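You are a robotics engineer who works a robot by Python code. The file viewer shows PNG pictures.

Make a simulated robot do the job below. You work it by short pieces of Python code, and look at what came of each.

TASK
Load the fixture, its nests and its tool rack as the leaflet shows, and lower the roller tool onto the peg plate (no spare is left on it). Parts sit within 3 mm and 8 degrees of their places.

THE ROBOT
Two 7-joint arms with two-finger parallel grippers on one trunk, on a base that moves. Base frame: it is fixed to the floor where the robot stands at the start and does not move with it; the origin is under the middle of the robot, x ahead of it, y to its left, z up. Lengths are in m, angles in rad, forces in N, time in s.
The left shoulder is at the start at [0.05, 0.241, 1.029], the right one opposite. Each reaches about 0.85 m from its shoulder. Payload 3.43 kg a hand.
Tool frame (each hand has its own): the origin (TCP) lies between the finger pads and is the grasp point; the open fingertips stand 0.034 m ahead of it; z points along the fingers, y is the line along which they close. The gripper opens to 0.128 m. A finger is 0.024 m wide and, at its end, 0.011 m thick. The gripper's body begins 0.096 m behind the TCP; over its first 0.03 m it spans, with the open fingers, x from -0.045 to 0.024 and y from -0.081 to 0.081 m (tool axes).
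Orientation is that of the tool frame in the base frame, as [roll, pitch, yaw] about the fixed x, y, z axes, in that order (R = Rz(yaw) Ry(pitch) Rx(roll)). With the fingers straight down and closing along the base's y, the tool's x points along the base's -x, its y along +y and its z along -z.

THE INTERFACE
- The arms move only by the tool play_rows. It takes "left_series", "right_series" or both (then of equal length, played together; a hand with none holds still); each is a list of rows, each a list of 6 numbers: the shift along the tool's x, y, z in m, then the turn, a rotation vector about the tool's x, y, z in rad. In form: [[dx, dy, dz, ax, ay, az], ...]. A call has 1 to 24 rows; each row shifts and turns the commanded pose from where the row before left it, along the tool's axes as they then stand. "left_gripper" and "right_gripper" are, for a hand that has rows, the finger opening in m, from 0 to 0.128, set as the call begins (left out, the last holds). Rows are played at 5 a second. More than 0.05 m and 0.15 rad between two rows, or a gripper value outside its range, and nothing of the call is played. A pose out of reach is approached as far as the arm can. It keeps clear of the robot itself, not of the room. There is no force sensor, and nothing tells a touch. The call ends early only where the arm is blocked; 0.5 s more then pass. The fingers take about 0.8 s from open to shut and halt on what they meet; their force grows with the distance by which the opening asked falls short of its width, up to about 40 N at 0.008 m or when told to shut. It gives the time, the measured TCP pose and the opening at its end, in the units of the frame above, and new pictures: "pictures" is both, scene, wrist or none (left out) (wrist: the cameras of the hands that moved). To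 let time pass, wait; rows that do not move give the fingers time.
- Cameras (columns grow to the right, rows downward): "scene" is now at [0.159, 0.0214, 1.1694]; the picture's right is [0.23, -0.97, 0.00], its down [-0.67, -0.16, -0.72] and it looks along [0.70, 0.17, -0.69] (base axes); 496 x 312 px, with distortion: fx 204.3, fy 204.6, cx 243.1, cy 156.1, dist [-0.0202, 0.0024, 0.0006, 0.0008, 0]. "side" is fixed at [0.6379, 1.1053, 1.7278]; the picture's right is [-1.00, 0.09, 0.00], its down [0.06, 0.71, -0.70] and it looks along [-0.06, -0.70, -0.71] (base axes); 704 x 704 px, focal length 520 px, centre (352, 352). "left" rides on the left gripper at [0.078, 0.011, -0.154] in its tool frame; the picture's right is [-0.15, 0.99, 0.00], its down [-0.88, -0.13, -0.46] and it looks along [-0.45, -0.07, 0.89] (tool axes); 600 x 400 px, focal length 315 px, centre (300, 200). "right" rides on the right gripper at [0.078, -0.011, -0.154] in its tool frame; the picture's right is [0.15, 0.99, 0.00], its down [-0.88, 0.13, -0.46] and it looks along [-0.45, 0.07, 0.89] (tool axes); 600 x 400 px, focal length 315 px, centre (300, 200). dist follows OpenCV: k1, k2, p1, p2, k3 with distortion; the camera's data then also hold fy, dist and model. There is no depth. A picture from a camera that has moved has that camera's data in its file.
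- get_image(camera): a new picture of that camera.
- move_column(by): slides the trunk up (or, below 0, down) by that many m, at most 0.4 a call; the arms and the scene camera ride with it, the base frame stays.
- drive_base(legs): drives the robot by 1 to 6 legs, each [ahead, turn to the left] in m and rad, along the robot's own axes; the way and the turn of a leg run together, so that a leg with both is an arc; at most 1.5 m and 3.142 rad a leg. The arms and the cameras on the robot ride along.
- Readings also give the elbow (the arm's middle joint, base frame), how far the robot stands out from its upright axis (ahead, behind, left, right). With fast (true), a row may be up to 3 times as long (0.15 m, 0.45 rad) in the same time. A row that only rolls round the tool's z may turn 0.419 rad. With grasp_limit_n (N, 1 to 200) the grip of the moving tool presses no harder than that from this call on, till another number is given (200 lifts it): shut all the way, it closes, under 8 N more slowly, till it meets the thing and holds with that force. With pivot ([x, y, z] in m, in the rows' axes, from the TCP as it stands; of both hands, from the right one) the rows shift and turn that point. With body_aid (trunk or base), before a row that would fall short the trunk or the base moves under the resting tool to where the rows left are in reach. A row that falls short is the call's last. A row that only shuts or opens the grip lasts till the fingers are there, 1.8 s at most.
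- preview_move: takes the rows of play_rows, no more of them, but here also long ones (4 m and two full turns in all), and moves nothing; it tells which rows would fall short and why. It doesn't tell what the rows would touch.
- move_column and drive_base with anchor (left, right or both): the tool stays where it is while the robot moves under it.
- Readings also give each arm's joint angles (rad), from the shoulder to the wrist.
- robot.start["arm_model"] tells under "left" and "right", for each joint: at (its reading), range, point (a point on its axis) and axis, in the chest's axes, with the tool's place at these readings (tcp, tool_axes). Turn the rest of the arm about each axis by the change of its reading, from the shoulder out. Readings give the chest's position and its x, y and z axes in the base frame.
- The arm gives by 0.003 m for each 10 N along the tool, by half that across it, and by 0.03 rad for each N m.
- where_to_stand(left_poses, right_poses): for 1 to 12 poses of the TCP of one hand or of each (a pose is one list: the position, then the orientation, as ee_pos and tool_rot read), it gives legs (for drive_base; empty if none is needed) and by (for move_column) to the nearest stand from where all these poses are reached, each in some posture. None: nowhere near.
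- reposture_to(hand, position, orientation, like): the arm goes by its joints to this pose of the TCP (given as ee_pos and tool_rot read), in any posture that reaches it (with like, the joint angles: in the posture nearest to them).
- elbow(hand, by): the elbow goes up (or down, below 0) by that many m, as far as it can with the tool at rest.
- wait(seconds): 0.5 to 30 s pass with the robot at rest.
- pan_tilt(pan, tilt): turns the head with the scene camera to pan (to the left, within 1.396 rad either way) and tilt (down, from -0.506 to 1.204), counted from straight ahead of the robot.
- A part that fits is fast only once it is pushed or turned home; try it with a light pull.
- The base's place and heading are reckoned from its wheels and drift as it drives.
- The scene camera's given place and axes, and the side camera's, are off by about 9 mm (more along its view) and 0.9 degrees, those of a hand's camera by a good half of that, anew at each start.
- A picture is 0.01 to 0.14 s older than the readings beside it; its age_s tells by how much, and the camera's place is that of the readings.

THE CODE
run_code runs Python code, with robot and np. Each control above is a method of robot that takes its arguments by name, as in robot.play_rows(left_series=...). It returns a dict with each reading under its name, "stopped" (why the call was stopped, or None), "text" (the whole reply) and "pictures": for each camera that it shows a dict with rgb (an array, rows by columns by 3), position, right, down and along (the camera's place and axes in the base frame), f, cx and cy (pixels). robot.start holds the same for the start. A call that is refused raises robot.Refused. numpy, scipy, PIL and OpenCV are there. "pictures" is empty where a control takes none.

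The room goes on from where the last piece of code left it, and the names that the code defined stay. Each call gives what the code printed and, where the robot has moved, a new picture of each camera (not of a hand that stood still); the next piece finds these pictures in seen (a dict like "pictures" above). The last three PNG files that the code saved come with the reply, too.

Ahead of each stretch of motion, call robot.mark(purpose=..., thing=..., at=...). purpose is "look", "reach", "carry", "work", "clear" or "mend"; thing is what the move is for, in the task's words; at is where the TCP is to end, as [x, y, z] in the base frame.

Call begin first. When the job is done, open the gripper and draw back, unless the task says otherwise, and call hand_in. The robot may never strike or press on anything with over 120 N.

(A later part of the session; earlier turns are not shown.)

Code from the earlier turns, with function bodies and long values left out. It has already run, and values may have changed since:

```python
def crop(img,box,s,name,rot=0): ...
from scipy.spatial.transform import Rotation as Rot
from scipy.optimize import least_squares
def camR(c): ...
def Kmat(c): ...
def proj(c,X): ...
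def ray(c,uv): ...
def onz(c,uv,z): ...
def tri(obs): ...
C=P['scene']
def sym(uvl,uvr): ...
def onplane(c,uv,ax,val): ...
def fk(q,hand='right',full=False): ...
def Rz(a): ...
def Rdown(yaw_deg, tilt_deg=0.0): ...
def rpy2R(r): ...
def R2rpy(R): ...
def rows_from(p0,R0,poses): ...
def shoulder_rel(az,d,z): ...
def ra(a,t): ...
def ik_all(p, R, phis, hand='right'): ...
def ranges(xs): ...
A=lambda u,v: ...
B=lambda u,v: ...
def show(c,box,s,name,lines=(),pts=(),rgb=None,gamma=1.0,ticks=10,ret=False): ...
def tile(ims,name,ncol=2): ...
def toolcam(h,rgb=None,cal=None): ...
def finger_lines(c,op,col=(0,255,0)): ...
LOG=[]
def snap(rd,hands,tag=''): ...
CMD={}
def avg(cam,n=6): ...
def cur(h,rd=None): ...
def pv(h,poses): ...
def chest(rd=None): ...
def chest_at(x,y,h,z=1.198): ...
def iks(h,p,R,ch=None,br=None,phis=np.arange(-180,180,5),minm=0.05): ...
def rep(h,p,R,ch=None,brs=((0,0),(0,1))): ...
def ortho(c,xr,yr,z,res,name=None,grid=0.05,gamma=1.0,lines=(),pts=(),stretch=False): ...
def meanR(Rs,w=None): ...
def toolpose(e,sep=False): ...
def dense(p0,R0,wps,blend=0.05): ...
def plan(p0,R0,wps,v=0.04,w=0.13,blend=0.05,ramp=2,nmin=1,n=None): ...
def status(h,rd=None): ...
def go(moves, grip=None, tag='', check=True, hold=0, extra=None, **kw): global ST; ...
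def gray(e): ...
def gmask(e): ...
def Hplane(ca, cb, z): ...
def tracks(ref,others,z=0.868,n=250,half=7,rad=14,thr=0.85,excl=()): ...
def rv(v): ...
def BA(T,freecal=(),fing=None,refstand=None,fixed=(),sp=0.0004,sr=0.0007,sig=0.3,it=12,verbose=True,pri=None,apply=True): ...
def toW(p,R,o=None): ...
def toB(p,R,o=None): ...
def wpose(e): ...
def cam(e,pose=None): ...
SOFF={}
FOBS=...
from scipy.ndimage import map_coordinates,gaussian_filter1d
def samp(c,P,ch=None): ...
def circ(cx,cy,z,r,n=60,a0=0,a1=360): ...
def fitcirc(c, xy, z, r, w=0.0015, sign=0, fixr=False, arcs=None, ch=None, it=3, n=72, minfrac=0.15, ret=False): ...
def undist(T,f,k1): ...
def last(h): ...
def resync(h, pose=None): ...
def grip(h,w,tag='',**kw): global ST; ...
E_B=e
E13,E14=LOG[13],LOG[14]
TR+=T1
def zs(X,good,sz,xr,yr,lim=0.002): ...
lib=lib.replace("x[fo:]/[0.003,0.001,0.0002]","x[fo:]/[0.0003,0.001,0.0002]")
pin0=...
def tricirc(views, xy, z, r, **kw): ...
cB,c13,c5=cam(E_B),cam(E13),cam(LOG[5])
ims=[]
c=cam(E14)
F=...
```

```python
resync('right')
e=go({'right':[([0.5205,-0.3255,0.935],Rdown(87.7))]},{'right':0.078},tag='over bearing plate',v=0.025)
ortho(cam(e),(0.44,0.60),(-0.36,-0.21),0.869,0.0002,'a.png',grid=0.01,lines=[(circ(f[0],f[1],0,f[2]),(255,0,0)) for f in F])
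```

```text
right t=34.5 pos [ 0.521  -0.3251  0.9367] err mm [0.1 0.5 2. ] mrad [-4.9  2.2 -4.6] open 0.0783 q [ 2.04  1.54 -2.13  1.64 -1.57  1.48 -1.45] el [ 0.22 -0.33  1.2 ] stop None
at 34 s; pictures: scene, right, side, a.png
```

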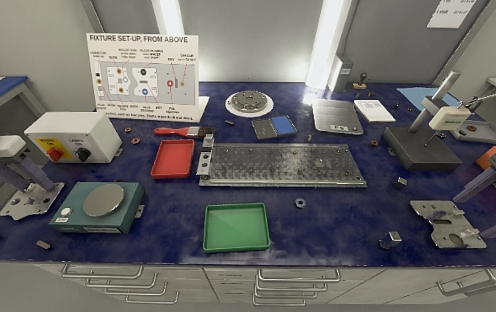

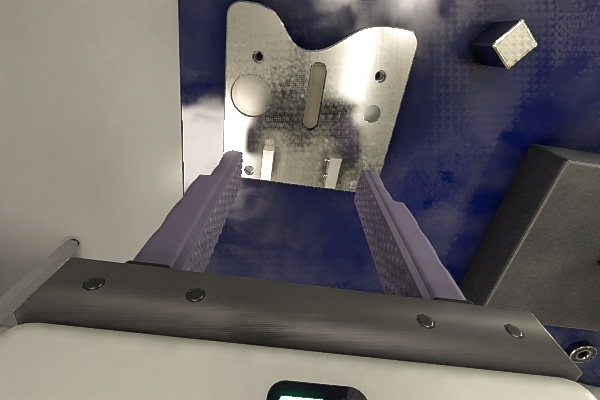

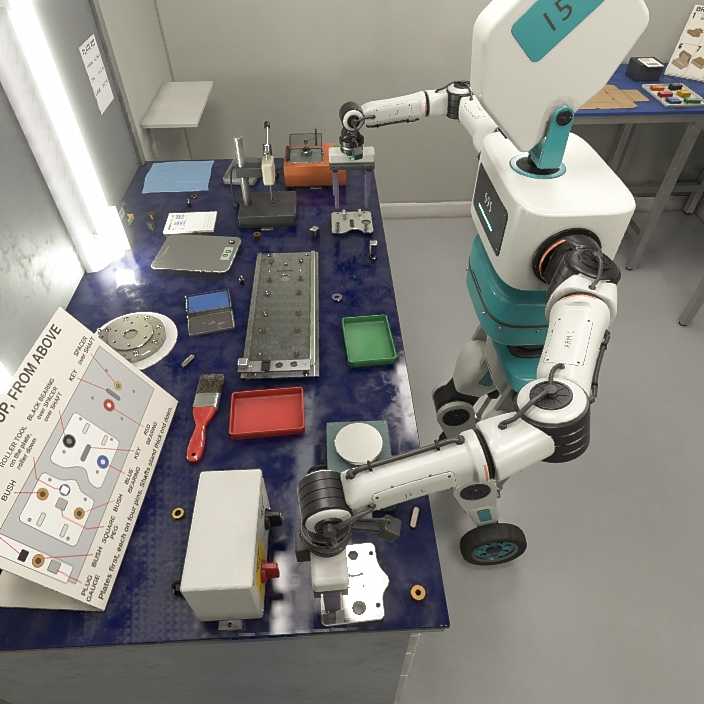

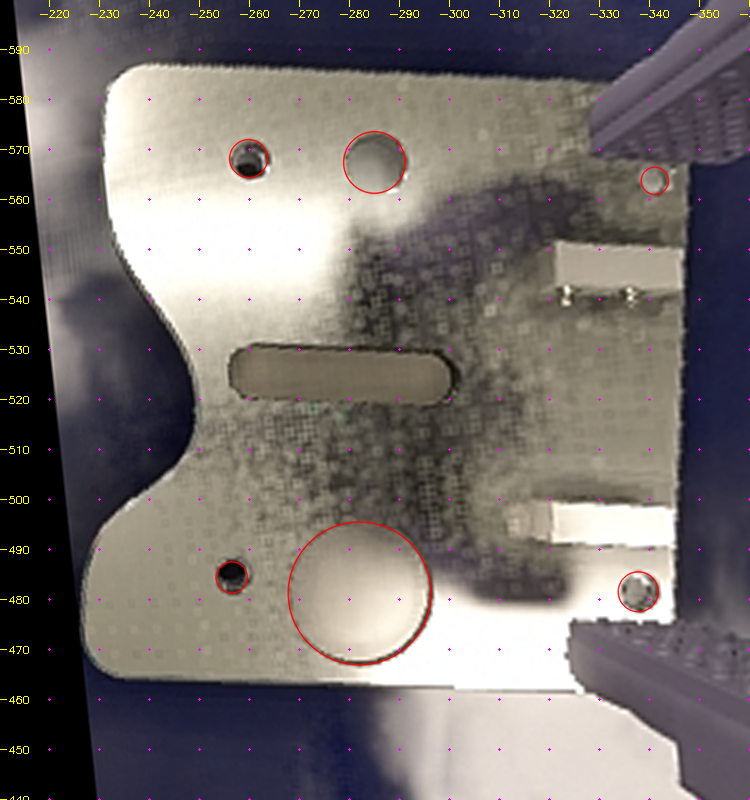

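```python
E15=e
def corr(h,p,R=None,e=None):
    # commanded pose (base frame) that should bring the true pose to p,R (world), given the present tracking error
    pa,Ra=toB(*wpose(e or last(h)));pt,Rt=toB(p,Ra if R is None else R);pc,Rc=CMD[h]
    return (pc+pt-pa, Rc if R is None else Rt@Ra.T@Rc)
e=go({'right':[corr('right',[0.5205,-0.3255,0.9085],Rdown(87.7))]},tag='at bearing plate',v=0.012)
print(toolpose(e)[0])
if np.linalg.norm(toolpose(e)[0]-[0.5205,-0.3255,0.9085])<0.003:
    e=grip('right',0.0,'grip bearing plate');E_grip2=e
    ortho(cam(e),(0.44,0.60),(-0.36,-0.21),0.869,0.0002,'a.png',grid=0.01,lines=[(circ(f[0],f[1],0,f[2]),(255,0,0)) for f in F])
```

```text
right t=35.7 pos [ 0.5196 -0.326   0.9074] err mm [-1.   0.2  0.6] mrad [-2.9  1.6  1.2] open 0.0783 q [ 1.97  1.52 -2.16  1.62 -1.56  1.38 -1.47] el [ 0.22 -0.32  1.2 ] stop None
[ 0.5196 -0.3258  0.9069]
right t=36.9 pos [ 0.5198 -0.3259  0.9076] err mm [-0.6  0.4  1. ] mrad [-3.7  0.1  2.4] open 0.0568 q [ 1.97  1.52 -2.16  1.63 -1.56  1.38 -1.47] el [ 0.22 -0.32  1.2 ] stop None
at 37 s; pictures: scene, right, side, a.png
```

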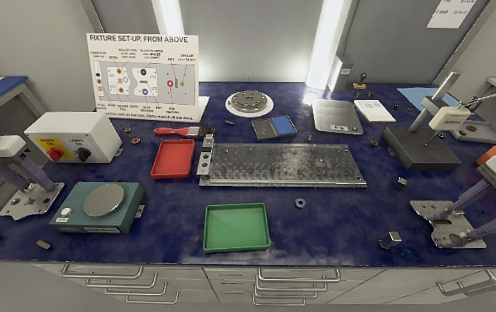

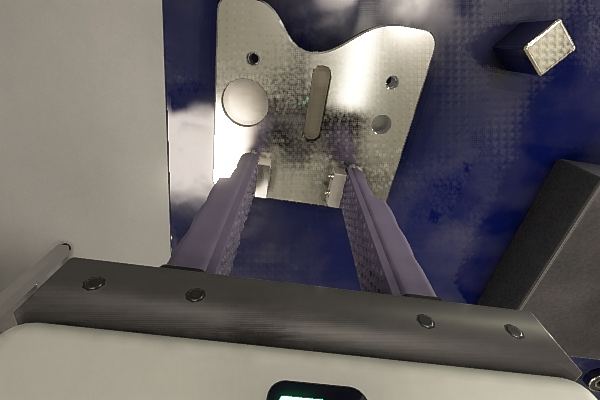

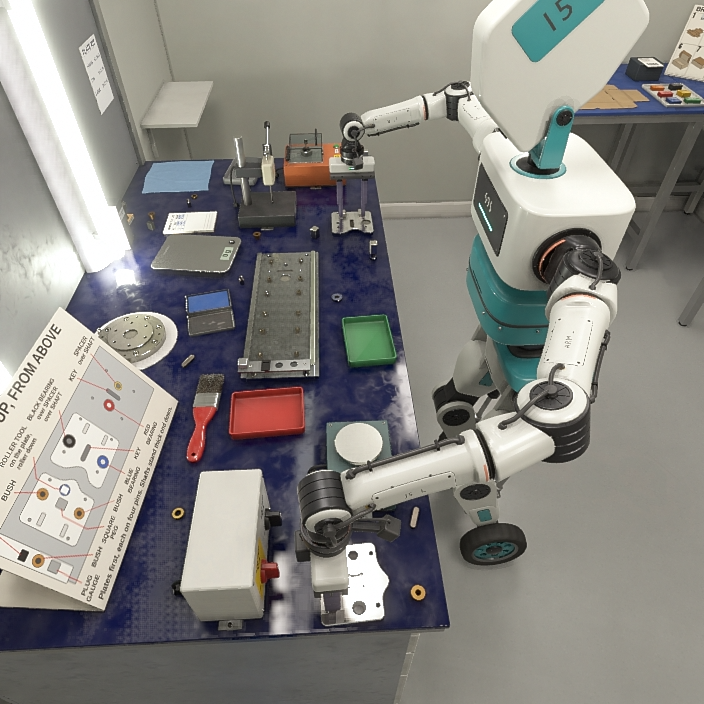

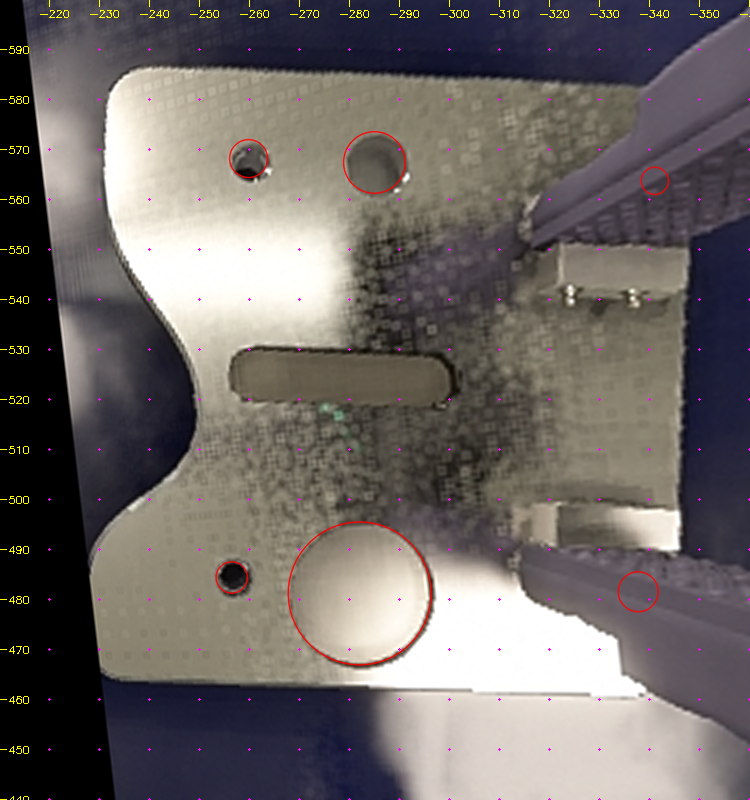

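```python
def fitline(c,a,b,z,w=0.0015,sign=0,n=60,it=2):
    # edge near the segment a-b on the level z; sign=+1: brighter to the left of a->b
    a=np.array(a,float);b=np.array(b,float)
    for k in range(it):
        u=(b-a)/np.linalg.norm(b-a);nn=np.array([-u[1],u[0]]);t=np.linspace(0,1,n);d=np.linspace(-w,w,41)
        P_=a+t[:,None,None]*(b-a)+d[None,:,None]*nn;P_=np.concatenate([P_,np.full((n,41,1),z)],-1)
        v=samp(c,P_,(.3,.5,.2) if sign else None);g=np.gradient(gaussian_filter1d(v,1.5,axis=1,mode='nearest'),axis=1)
        g=np.linalg.norm(g,axis=-1) if g.ndim==3 else g*sign
        j=g[:,1:-1].argmax(1)+1;i=np.arange(n);den=g[i,j-1]+g[i,j+1]-2*g[i,j]
        dd=d[j]+(d[1]-d[0])*np.clip(np.where(den<0,(g[i,j-1]-g[i,j+1])/(2*den-1e-9),0),-1,1)
        o=least_squares(lambda p:(p[0]+(p[1]-p[0])*t-dd*1000),[0,0],loss='cauchy',f_scale=0.2)
        a,b=a+nn*o.x[0]/1000,b+nn*o.x[1]/1000
    return a,b,np.degrees(np.arctan2(*(b-a)[::-1])),np.median(abs(o.fun))
cB=cam(E_B);c13=cam(E13)
print(fitline(cB,(0.8062,-0.135),(0.8185,0.15),0.8695))
print(fitline(cB,(0.6425,0.0),(0.6555,0.31),0.8695))
print(fitline(c13,(0.637,-0.13),(0.648,0.12),0.8695))
def pose2(x,y,z,yaw): return np.array([x,y,z]),Rz(np.radians(yaw))
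def rel(A,B): return A[1].T@(B[0]-A[0]),A[1].T@B[1]          # B in A's frame
def comp(A,B): return A[0]+A[1]@B[0],A[1]@B[1]
def inv(A): return -A[1].T@A[0],A[1].T
c=cam(E_grip2)
h1=fitcirc(c,(0.5672,-0.2599),0.869,0.0038);h2=fitcirc(c,(0.4843,-0.2565),0.869,0.0038);print(h1,h2,fitline(c,(0.5862,-0.245),(0.583,-0.33),0.869),fitline(c,(0.4635,-0.24),(0.4605,-0.33),0.869))
HELD={}
HELD['right']=rel(wpose(E_grip2),pose2(0.524,-0.2988,0.869,-2.3))
def box(A,hx,hy,z0,z1): return np.array([A[0]+A[1]@[sx*hx,sy*hy,z] for sx in(-1,1) for sy in(-1,1) for z in (z0,z1)])
tp,tR=comp(pose2(0.7353,0.0814,0.884,-2.45),inv(HELD['right']));print(tp,R2rpy(tR))
robot.mark(purpose="carry",thing="bearing plate",at=[float(v) for v in tp])
pc,Rc=corr('right',tp+[0,0,0.02],tR);p0,R0=CMD['right']
e=go({'right':[(p0+[0,0,0.085],R0),(pc+[0,0,0.05],Rc),(pc,Rc)]},tag='bearing plate over pins',v=0.035,blend=0.05)
e['held']=box(HELD['right'],0.068,0.08,-0.012,0.016)
```

```text
(array([ 0.8079, -0.1351]), array([0.8196, 0.15  ]), np.float64(87.6351481873169), np.float64(0.18723114954705147))
(array([0.6404, 0.0001]), array([0.6537, 0.3101]), np.float64(87.5399473670806), np.float64(0.08077873009648304))
(array([ 0.6348, -0.1299]), array([0.6454, 0.1201]), np.float64(87.56891157690231), np.float64(0.06398831977322994))
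[ 0.5675 -0.26    0.0036  0.0002] [ 0.4843 -0.2571  0.0031  0.0002] (array([ 0.5866, -0.245 ]), array([ 0.5833, -0.33  ]), np.float64(-92.23441207627333), np.float64(0.12480932519952687)) (array([ 0.4636, -0.24  ]), array([ 0.4613, -0.33  ]), np.float64(-91.47011115805451), np.float64(0.16115279949038336))
[0.7311 0.0546 0.9222] [ 3.1404 -0.0017  1.5344]
right t=41.1 pos [0.7332 0.0501 0.9401] err mm [ 2.  -4.1 -1.6] mrad [-8.3  0.6  4.2] open 0.0568 q [ 1.72  0.36 -1.94  1.12 -1.31  1.36 -0.86] el [ 0.49 -0.12  1.24] stop None
at 41 s; pictures: scene, right, side
```

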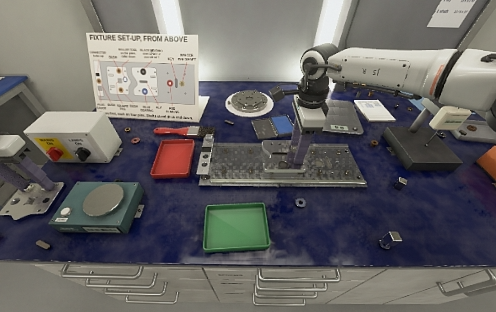

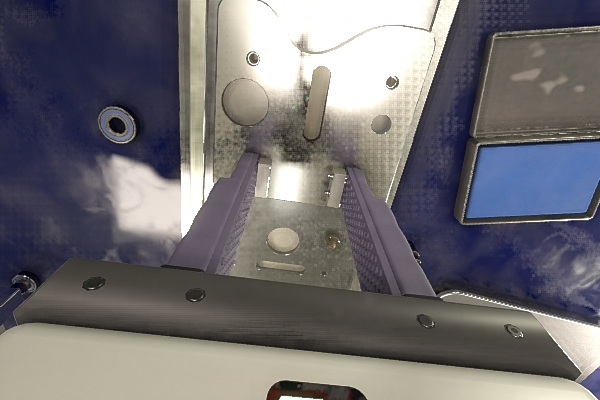

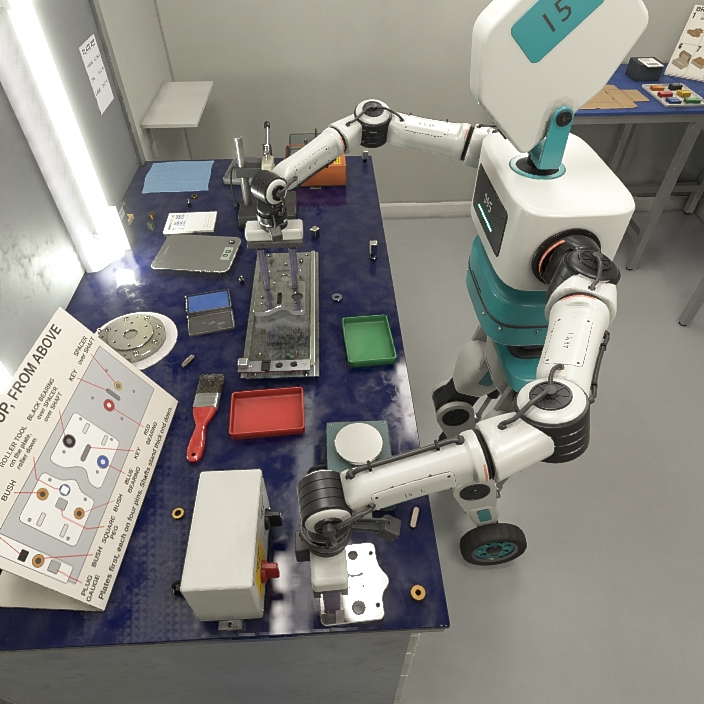

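```python
def locate(e,refs,z=0.868,excl=(),verbose=1,n=300,**kw):
    T_=tracks(e,refs,z=z,excl=excl,n=n)
    for r_ in refs: T_+=[t for t in tracks(r_,[e]+refs,z=z,excl=excl,n=n) if e['id'] in t]
    X,good,sz=BA(T_,fixed=[r_['id'] for r_ in refs],refstand=kw.pop('refstand',list(SOFF.keys())),verbose=verbose,**kw)
    p,R=toW(*toolpose(e),SOFF[e['stand']]);print('located',e['pose'][0],'vs readings',np.round((e['pose'][0]-p)*1000,2),np.round(Rot.from_matrix(e['pose'][1]@R.T).as_rotvec()*1000,1),'n',good.sum())
    return T_
def slot(cx,cy,z,L_,W_,yaw):
    a=np.radians(yaw);u=np.array([np.cos(a),np.sin(a)])*(L_-W_)/2
    P_=np.r_[circ(cx+u[0],cy+u[1],z,W_/2,15,yaw-90,yaw+90),circ(cx-u[0],cy-u[1],z,W_/2,15,yaw+90,yaw+270)]
    return np.r_[P_,P_[:1]]
def xf(A,P_): return np.asarray(P_)@A[1].T+A[0]
def pl(c,Ls,col): return [(proj(c,P_),col) for P_ in Ls]
E18=e
T18=locate(e,[E_B,E13,LOG[5]])
c=cam(e)
print('pocket',fitcirc(c,(0.7277,-0.0269),0.8697,0.014),fitcirc(cB,(0.7277,-0.0269),0.8697,0.014),fitcirc(c13,(0.7277,-0.0269),0.8697,0.014))
print(fitline(c,(0.6405,0.0),(0.646,0.13),0.8695))
FIXL=[circ(0.7277,-0.0269,0.8697,0.014),circ(0.7259,-0.084,0.8697,0.0063),np.array([[0.6348,-0.13,0.8695],[0.6537,0.31,0.8695]]),np.array([[0.8079,-0.135,0.8695],[0.8196,0.15,0.8695]])]+[circ(x,y,0.875,0.0061) for x,y in [(0.7698,-0.0193),(0.6879,-0.0159)]]
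PP=comp(wpose(e),HELD['right']);print('plate pose',PP[0],np.degrees(R2rpy(PP[1])))
BPL=[circ(sx*0.0415,sy*0.0406,0,0.0037) for sx in(-1,1) for sy in(-1,1)]
tile([show(c,(170,20,450,300),3,None,pl(c,FIXL,(0,255,0))+pl(c,[xf(PP,P_) for P_ in BPL],(255,0,0)),ticks=0),show(cam(E_grip2),(170,20,450,300),3,None,pl(c,[xf(PP,P_) for P_ in BPL],(255,0,0)),ticks=0)],'a.png')
```

```text
BA: 4 imgs 77 pts, median res 0.11 px, inliers 86%
located [0.7336 0.051  0.9403] vs readings [0.15 0.98 0.42] [ 0.2 -0.5 -0.2] n 53
pocket [ 0.7274 -0.0273  0.0142  0.0002] [ 0.7276 -0.0267  0.0138  0.0001] [ 0.7281 -0.0274  0.0144  0.0002]
(array([0.6396, 0.    ]), array([0.645, 0.13 ]), np.float64(87.65412967414794), np.float64(0.1207611568891874))
plate pose [0.7378 0.0777 0.902 ] [-0.222   0.0024 -2.3333]
at 41 s; pictures: a.png
```

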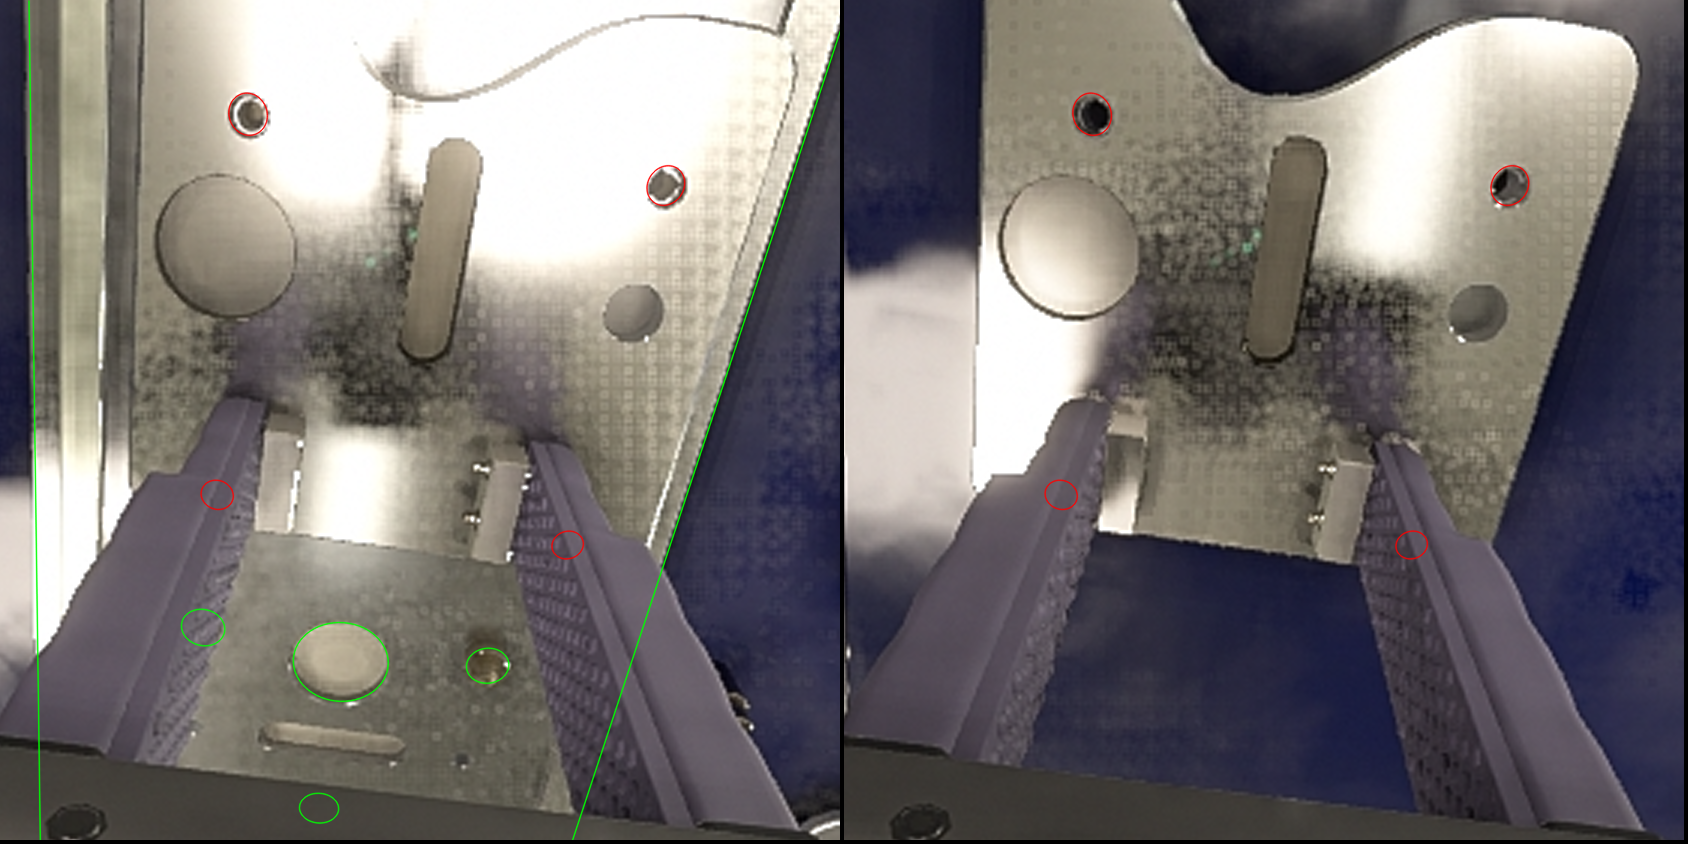

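```python
for k,p in [(2,(0.7785,0.1199)),(8,(0.6959,0.1238)),(3,(0.7745,0.0395)),(9,(0.6922,0.0423)),(7,(0.6983,0.1847))]:
    print(k,fitcirc(cB,p,0.875,0.0061,w=0.0008,fixr=True),fitcirc(c13,p,0.875,0.0061,w=0.0008,fixr=True))
HELD['right']=rel(wpose(E_grip2),pose2(0.5243,-0.299,0.869,-2.2))
BPT=pose2(0.7353,0.0814,0.884,-2.43)
tp,tR=comp(BPT,inv(HELD['right']))
e=go({'right':[corr('right',tp+[0,0,0.009],tR)]},tag='bearing plate near pins',v=0.008)
e['held']=box(HELD['right'],0.068,0.08,-0.012,0.016)
T_=locate(e,[E_B,E13,E18]);c=cam(e)
PP=comp(wpose(e),HELD['right']);print('plate pose',PP[0],np.degrees(R2rpy(PP[1])))
print('pocket',fitcirc(c,(0.7277,-0.0269),0.8697,0.014))
show(c,(170,20,450,300),3,'a.png',pl(c,FIXL,(0,255,0))+pl(c,[xf(PP,P_) for P_ in BPL],(255,0,0)),ticks=0)
```

```text
2 [0.7785 0.1198 0.0061 0.0002] [0.7778 0.1202 0.0061 0.0003]
8 [0.6958 0.1236 0.0061 0.0001] [0.6956 0.1234 0.0061 0.0002]
3 [0.7754 0.039  0.0061 0.0002] [0.7736 0.0398 0.0061 0.0004]
9 [0.6922 0.0425 0.0061 0.0002] [0.6926 0.0424 0.0061 0.0001]
7 [0.6983 0.1856 0.0061 0.0001] [0.6984 0.1853 0.0061 0.0003]
right t=42.1 pos [0.7291 0.057  0.9325] err mm [ 0.6 -1.8  0.3] mrad [-6.2 -0.4 -1.6] open 0.0568 q [ 1.71  0.36 -1.94  1.14 -1.31  1.34 -0.83] el [ 0.49 -0.12  1.23] stop None
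BA: 4 imgs 273 pts, median res 0.18 px, inliers 88%
located [0.7288 0.0564 0.9329] vs readings [-0.44  0.52  0.09] [-1.7 -2.3  1.3] n 214
plate pose [0.7336 0.0829 0.8947] [-0.0311 -0.1858 -2.6421]
pocket [ 0.7273 -0.0279  0.0144  0.0002]
at 42 s; pictures: scene, right, side, a.png
```

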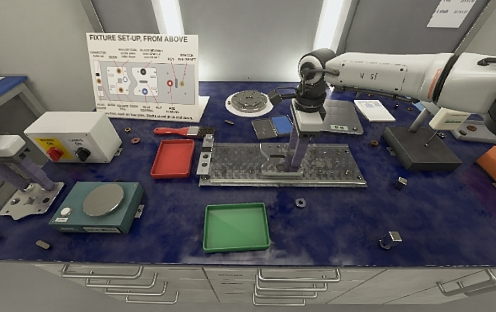

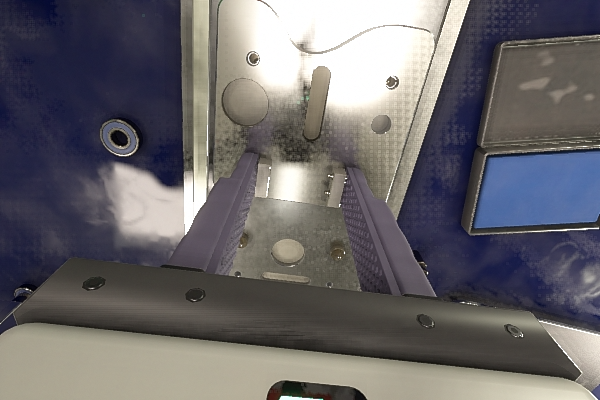

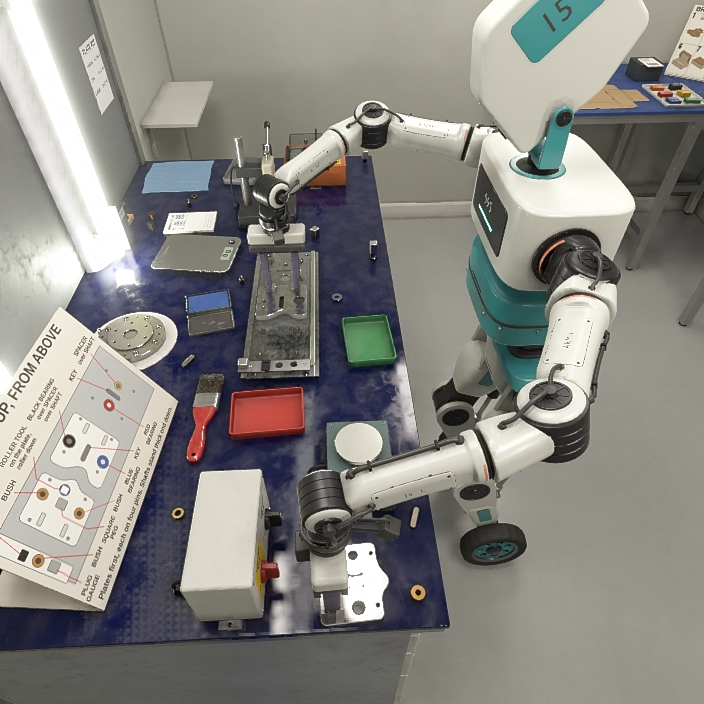

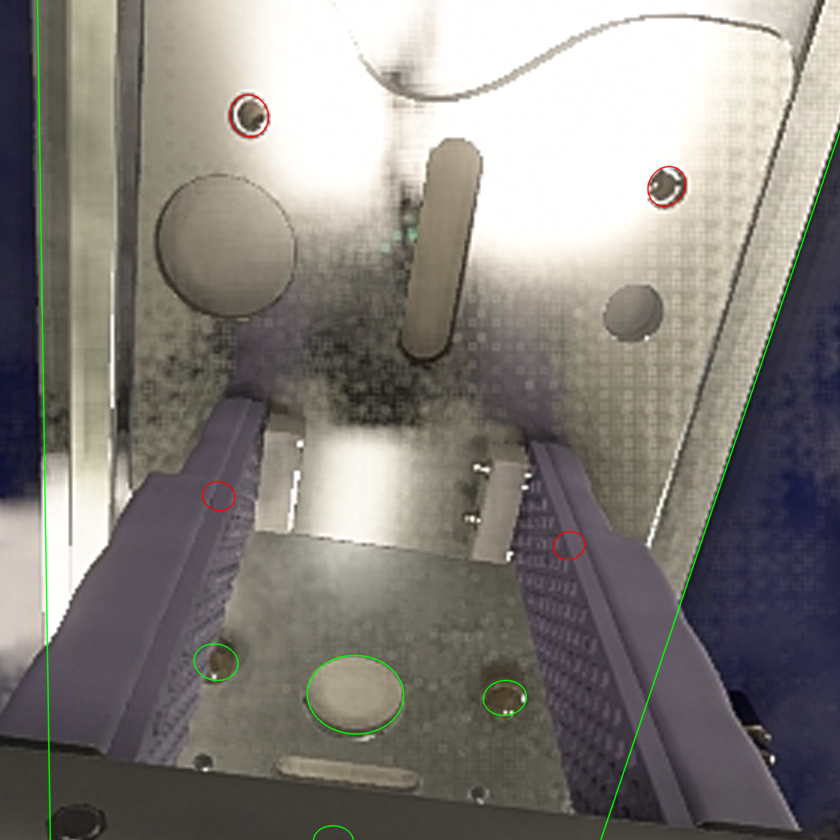

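```python
E19=e
pc,Rc=corr('right',tp+[0,0.0004,0],tR)
e=go({'right':[(pc+[0,0,0.008],Rc,0.001),(pc+[0,0,-0.0003],Rc)]},tag='bearing plate seated',v=0.004)
e['held']=box(HELD['right'],0.068,0.08,-0.012,0.016)
T_=locate(e,[E_B,E13,E18,E19]);c=cam(e)
PP=comp(wpose(e),HELD['right']);print('plate pose',PP[0],np.degrees(R2rpy(PP[1])))
print('pocket',fitcirc(c,(0.7277,-0.0269),0.8697,0.014))
show(c,(170,20,450,300),3,'a.png',pl(c,FIXL,(0,255,0)),ticks=0)
```

```text
right t=43.3 pos [0.7291 0.0572 0.9324] err mm [-1.4  1.  10.8] mrad [-4.2 -1.8 -4.6] open 0.0568 q [ 1.7   0.36 -1.94  1.13 -1.31  1.34 -0.84] el [ 0.49 -0.12  1.23] stop None
BA: 5 imgs 479 pts, median res 0.18 px, inliers 90%
located [0.7288 0.0564 0.9327] vs readings [-0.4  -0.98  0.66] [-2.  -4.2  0.9] n 361
plate pose [0.7336 0.0831 0.8946] [ 0.1153 -0.1756 -2.6283]
pocket [ 0.7274 -0.0264  0.0131  0.0003]
at 43 s; pictures: scene, side, a.png
```

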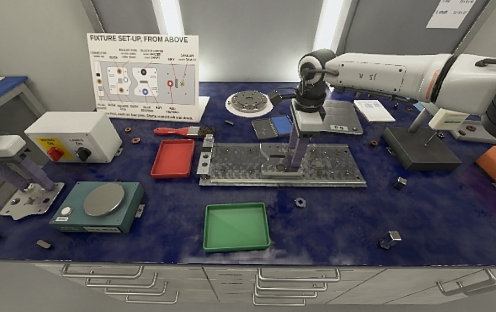

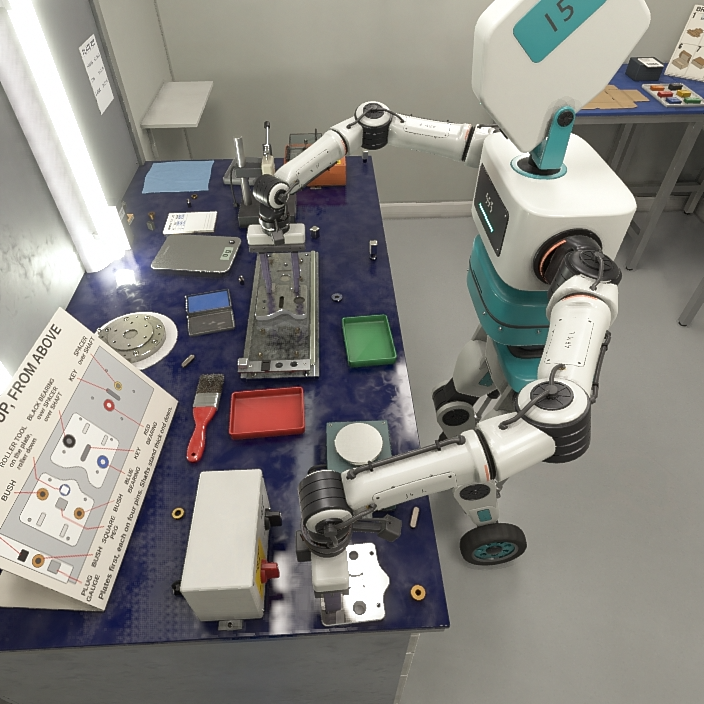

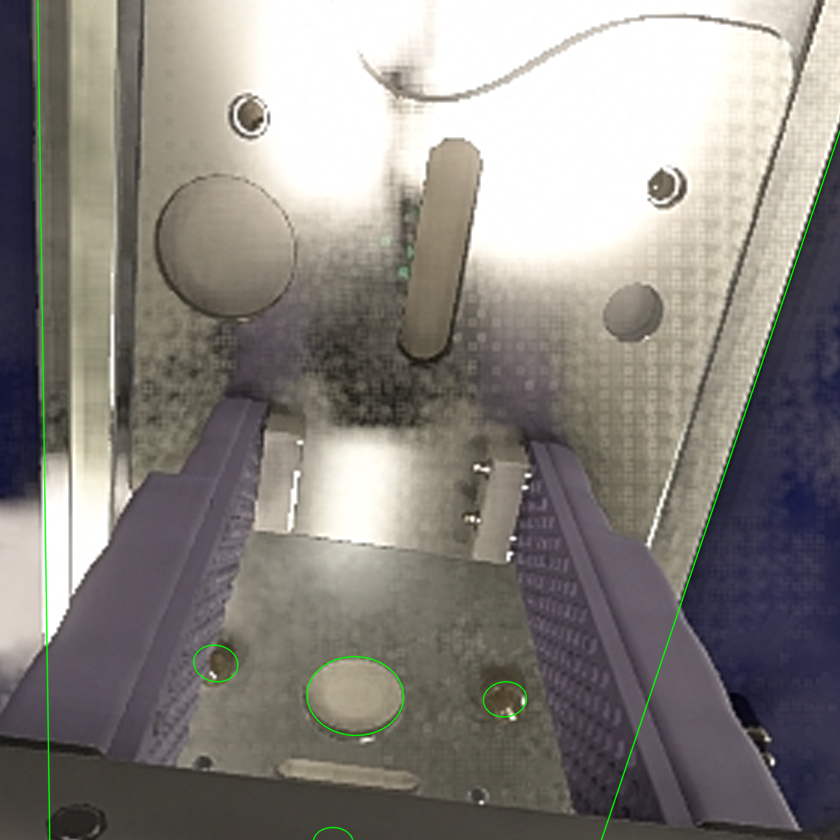

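```python
E20=e
Cn=seen['scene'];Sn=seen['side']
ims=[]
for E_ in (E18,E19,E20):
    c=cam(E_);ims+= [show(c,(243,48,263,68),12,None,ticks=5),show(c,(382,72,402,92),12,None,ticks=5)]
tile(ims,'a.png',6)
tile([show(Cn,(245,130,325,185),9,None),show(Sn,(245,270,325,335),9,None)],'b.png')
X,good,sz=BA(TR,freecal=('left','right'),fing=FOBS,refstand=1,verbose=0)
print(np.histogram(X[good&(sz<0.002)][:,2],np.arange(0.84,0.90,0.002)))
Er=[x for x in LOG if x['id']==13][0]
tile([show(cam(E13),(0,40,110,160),6,None,gamma=0.7),show(C,(380,135,480,200),7,None,gamma=0.7)],'c.png')
```

```text
(array([ 0,  0,  0,  1,  1,  1,  2, 15, 16,  6, 12, 22, 16, 32, 32, 18, 13,  8,  9,  5,  2,  1,  2,  5,  4,  3,  0,  1,  0,  0]), array([0.84 , 0.842, 0.844, 0.846, 0.848, 0.85 , 0.852, 0.854, 0.856, 0.858, 0.86 , 0.862, 0.864, 0.866, 0.868, 0.87 , 0.872, 0.874, 0.876, 0.878,
       0.88 , 0.882, 0.884, 0.886, 0.888, 0.89 , 0.892, 0.894, 0.896, 0.898, 0.9  ]))
at 43 s; pictures: a.png, b.png, c.png
```

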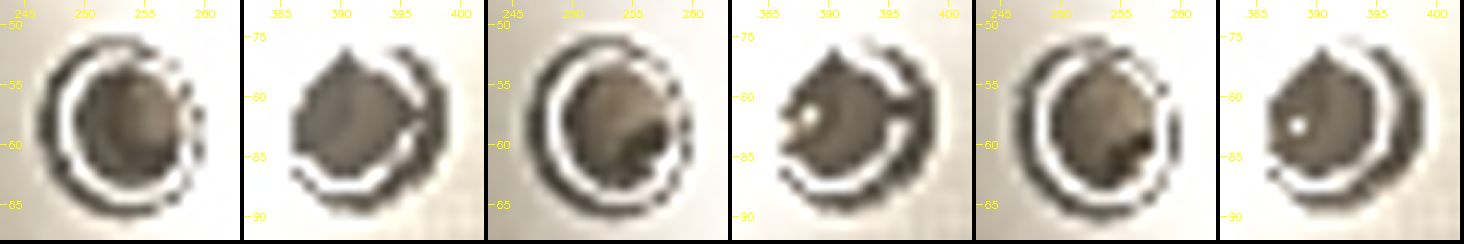

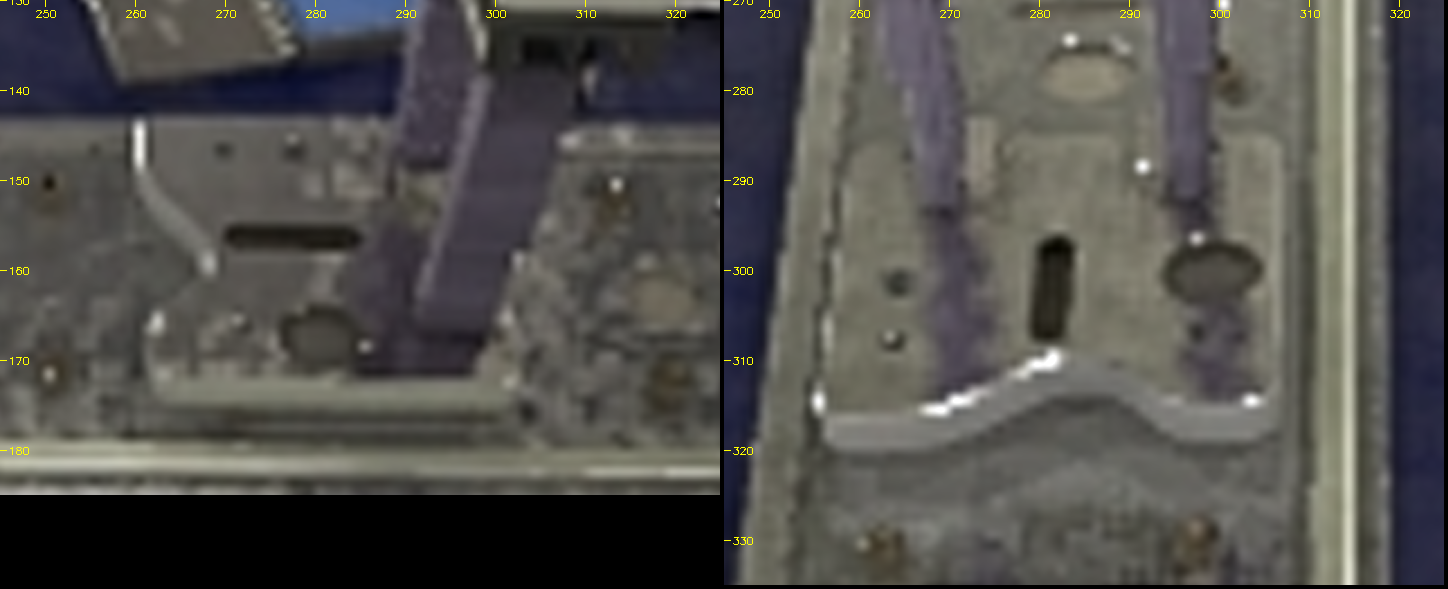

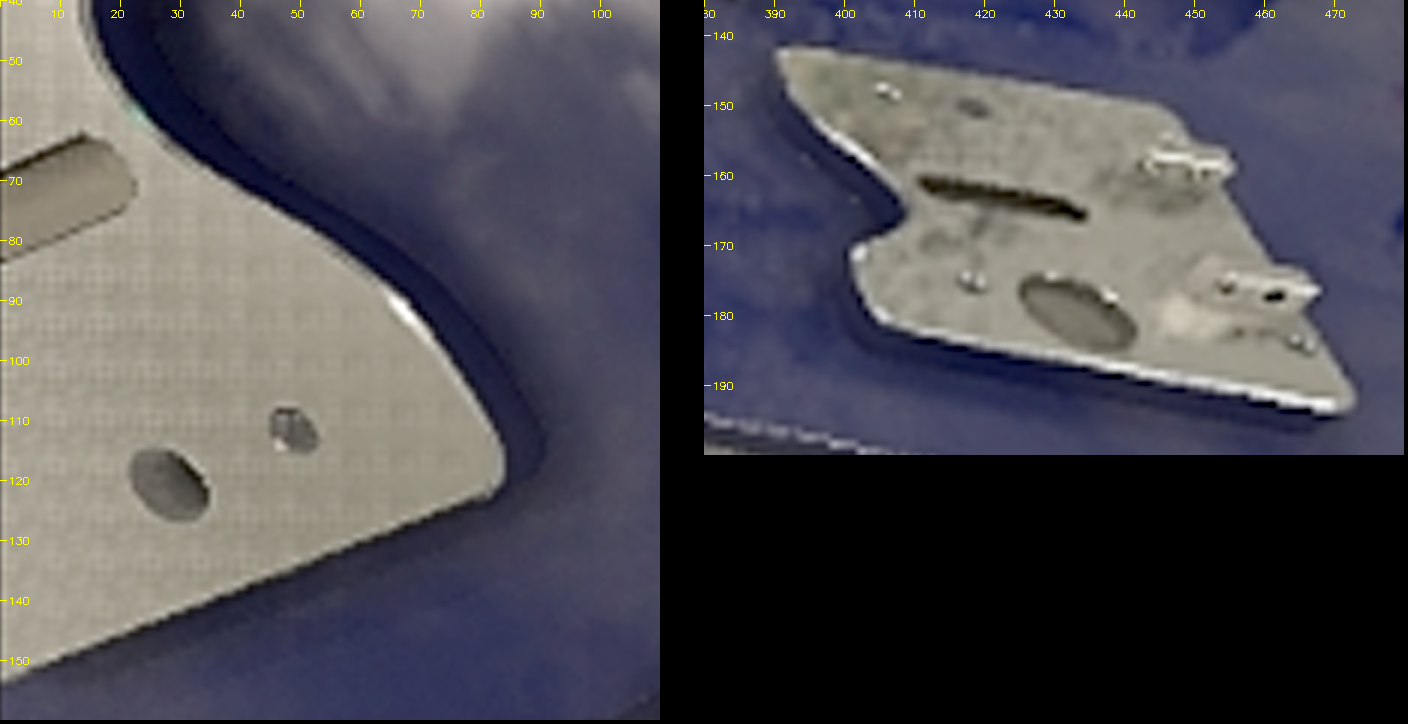

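```python
c=cam(E20)
print(proj(c,[[0.6958,0.1236,0.8815],[0.7785,0.1198,0.8815]]),onz(c,(388.5,83.7),0.8815),onz(cam(E19),(388.7,81.5),0.8815))
robot.mark(purpose="mend",thing="bearing plate",at=[float(v) for v in tp+[0,0,0.003]])
pc,Rc=CMD['right']
e=go({'right':[(pc+[0,0,0.0125],Rc)]},tag='bearing plate eased',v=0.006)
e['held']=box(HELD['right'],0.068,0.08,-0.012,0.016)
T_=locate(e,[E_B,E13,E18,E19]);c=cam(e)
PP=comp(wpose(e),HELD['right']);print('plate pose',PP[0],np.degrees(R2rpy(PP[1])))
pins=[circ(0.6958,0.1236,0.879,0.0027),circ(0.7785,0.1198,0.879,0.0027)]
ims=[]
for E_ in (E20,e):
    c=cam(E_);ims+= [show(c,(243,48,263,68),16,None,pl(c,pins,(0,255,0)),ticks=5),show(c,(382,72,402,92),16,None,pl(c,pins,(0,255,0)),ticks=5)]
tile(ims,'a.png',4)
```

```text
[[258.7441  61.4135]
 [388.5621  83.2414]] [0.7785 0.1195 0.8815] [0.7784 0.1206 0.8815]
right t=44.8 pos [0.7303 0.0543 0.9328] err mm [-1.  -2.  -2.7] mrad [-7.8  1.4 -5. ] open 0.0568 q [ 1.71  0.36 -1.96  1.13 -1.3   1.33 -0.84] el [ 0.49 -0.11  1.23] stop None
BA: 5 imgs 466 pts, median res 0.24 px, inliers 82%
located [0.7297 0.0546 0.9322] vs readings [ 0.   -0.11  0.81] [ 2.  -3.8  0.5] n 267
plate pose [0.7344 0.0812 0.894 ] [ 0.1394  0.0222 -2.6567]
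at 45 s; pictures: scene, side, a.png
```

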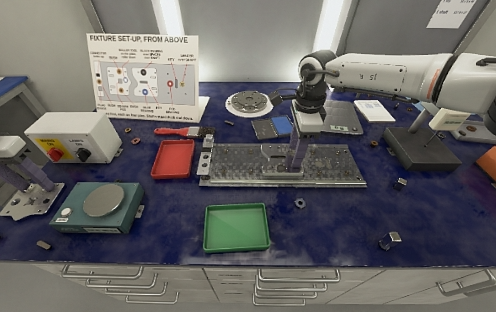

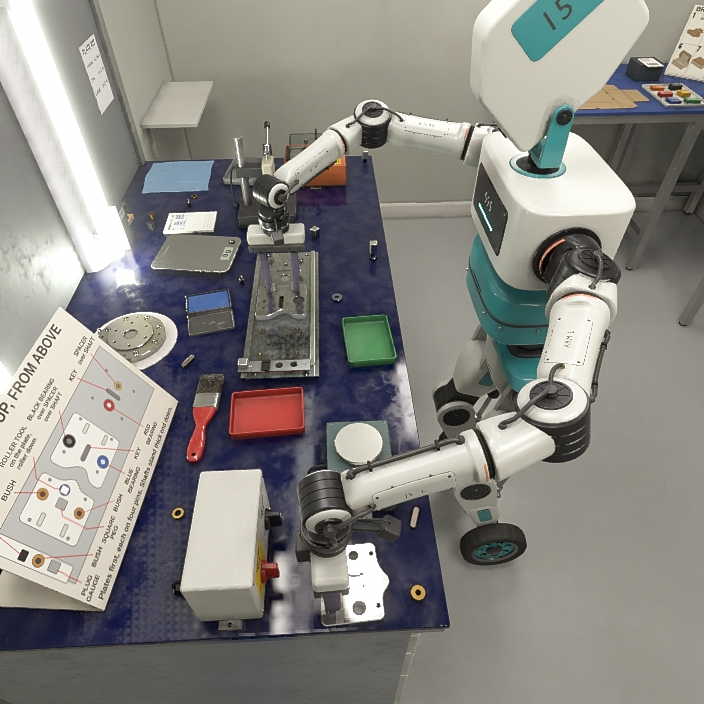

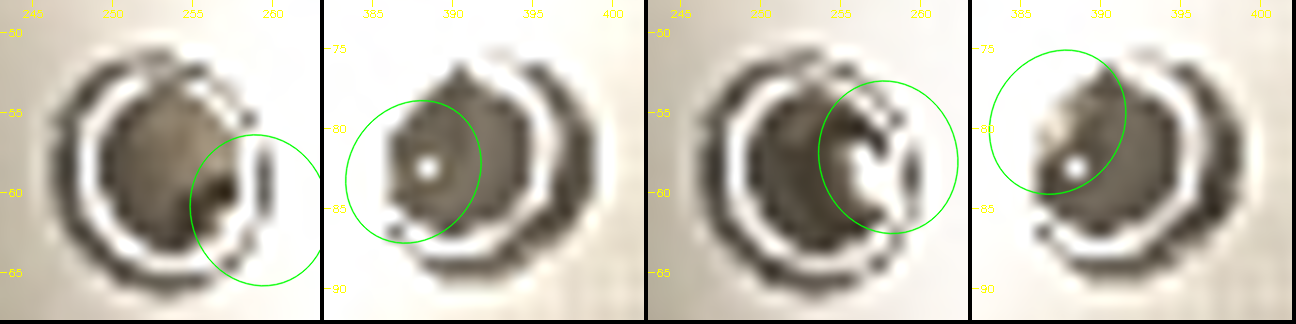

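```python
E21=e
robot.mark(purpose="carry",thing="bearing plate",at=[0.7307,0.0548,0.926])
pc,Rc=CMD['right']
e=go({'right':[(pc+[0,0,-0.0115],Rz(0.002)@Rc)]},tag='bearing plate seated',v=0.003)
e['held']=box(HELD['right'],0.068,0.08,-0.012,0.016)
T_=locate(e,[E_B,E13,E18,E19]);c=cam(e)
PP=comp(wpose(e),HELD['right']);print('plate pose',PP[0],np.degrees(R2rpy(PP[1])))
ims=[]
for E_ in (E21,e):
    c=cam(E_);ims+= [show(c,(243,48,263,68),16,None,pl(c,pins,(0,255,0)),ticks=5),show(c,(382,72,402,92),16,None,pl(c,pins,(0,255,0)),ticks=5)]
tile(ims,'a.png',4)
```

```text
right t=46.2 pos [0.731  0.0545 0.926 ] err mm [ 0.3 -2.8  3.8] mrad [-6.  -2.5 -4.7] open 0.0568 q [ 1.7   0.36 -1.96  1.12 -1.31  1.32 -0.85] el [ 0.49 -0.12  1.23] stop None
BA: 5 imgs 412 pts, median res 0.21 px, inliers 78%
located [0.7301 0.0544 0.9276] vs readings [-0.35  0.4   1.43] [-2.7 -1.6  0.4] n 198
plate pose [0.7348 0.0809 0.8894] [-0.0205 -0.0406 -2.5466]
at 46 s; pictures: scene, right, side, a.png
```

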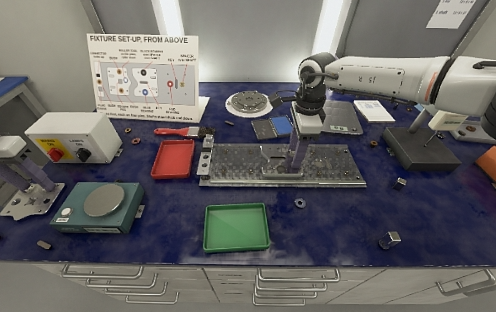

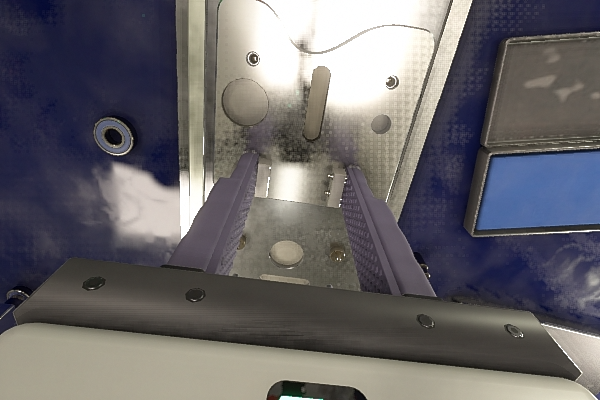

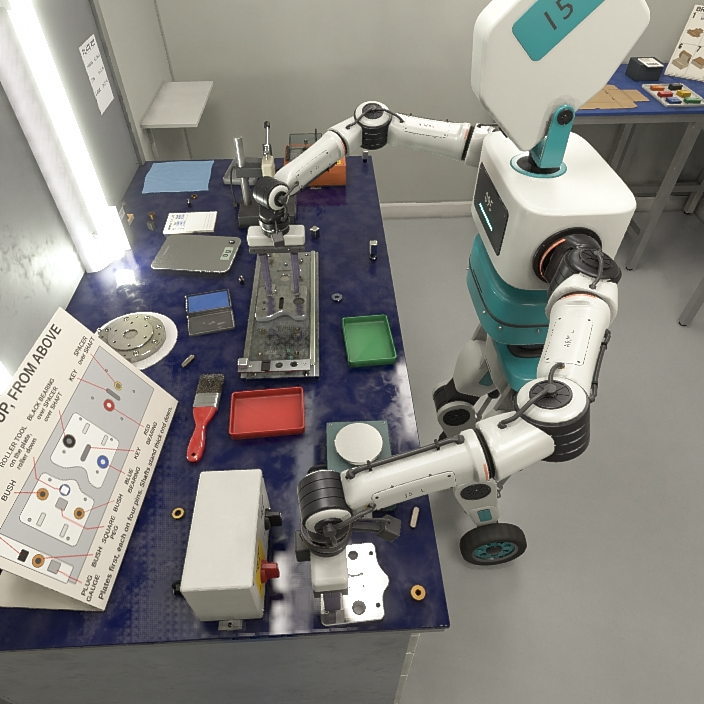

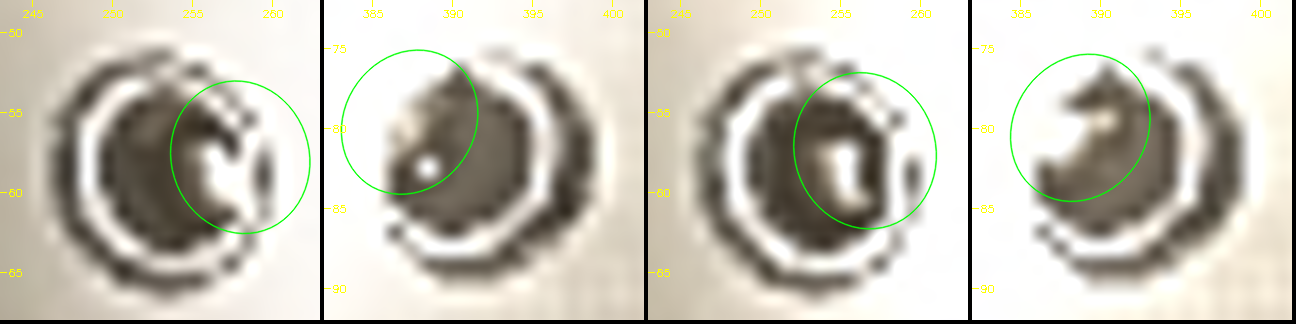

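```python
E22=e
robot.mark(purpose="clear",thing="bearing plate",at=[0.60,0.04,0.985])
pc,Rc=CMD['right']
e=go({'right':[(pc+[0,0,0.002],Rc)]},{'right':0.076},tag='bearing plate released',hold=2)
E23=e
pc,Rc=CMD['right']
e=go({'right':[(pc+[0,0,0.055],Rc,0.03),([0.60,0.035,0.985],Rdown(105))]},tag='toward blue bearing',v=0.035)
E24=e
ortho(cam(e),(0.55,0.83),(-0.08,0.18),0.888,0.0003,'a.png',grid=0.02)
```

```text
right t=46.8 pos [0.7314 0.0564 0.9267] err mm [ 1.  -0.6  2.2] mrad [-8.2 -2.3 -1.3] open 0.0759 q [ 1.7   0.35 -1.96  1.12 -1.31  1.32 -0.85] el [ 0.49 -0.11  1.23] stop None
right t=49.0 pos [0.5993 0.0325 0.9829] err mm [-0.2 -2.8 -2.3] mrad [-6.2 -2.  -1.2] open 0.0758 q [ 1.93  0.7  -1.96  1.83 -1.35  1.36 -0.8 ] el [ 0.43 -0.21  1.28] stop None
at 49 s; pictures: scene, right, side, a.png
```

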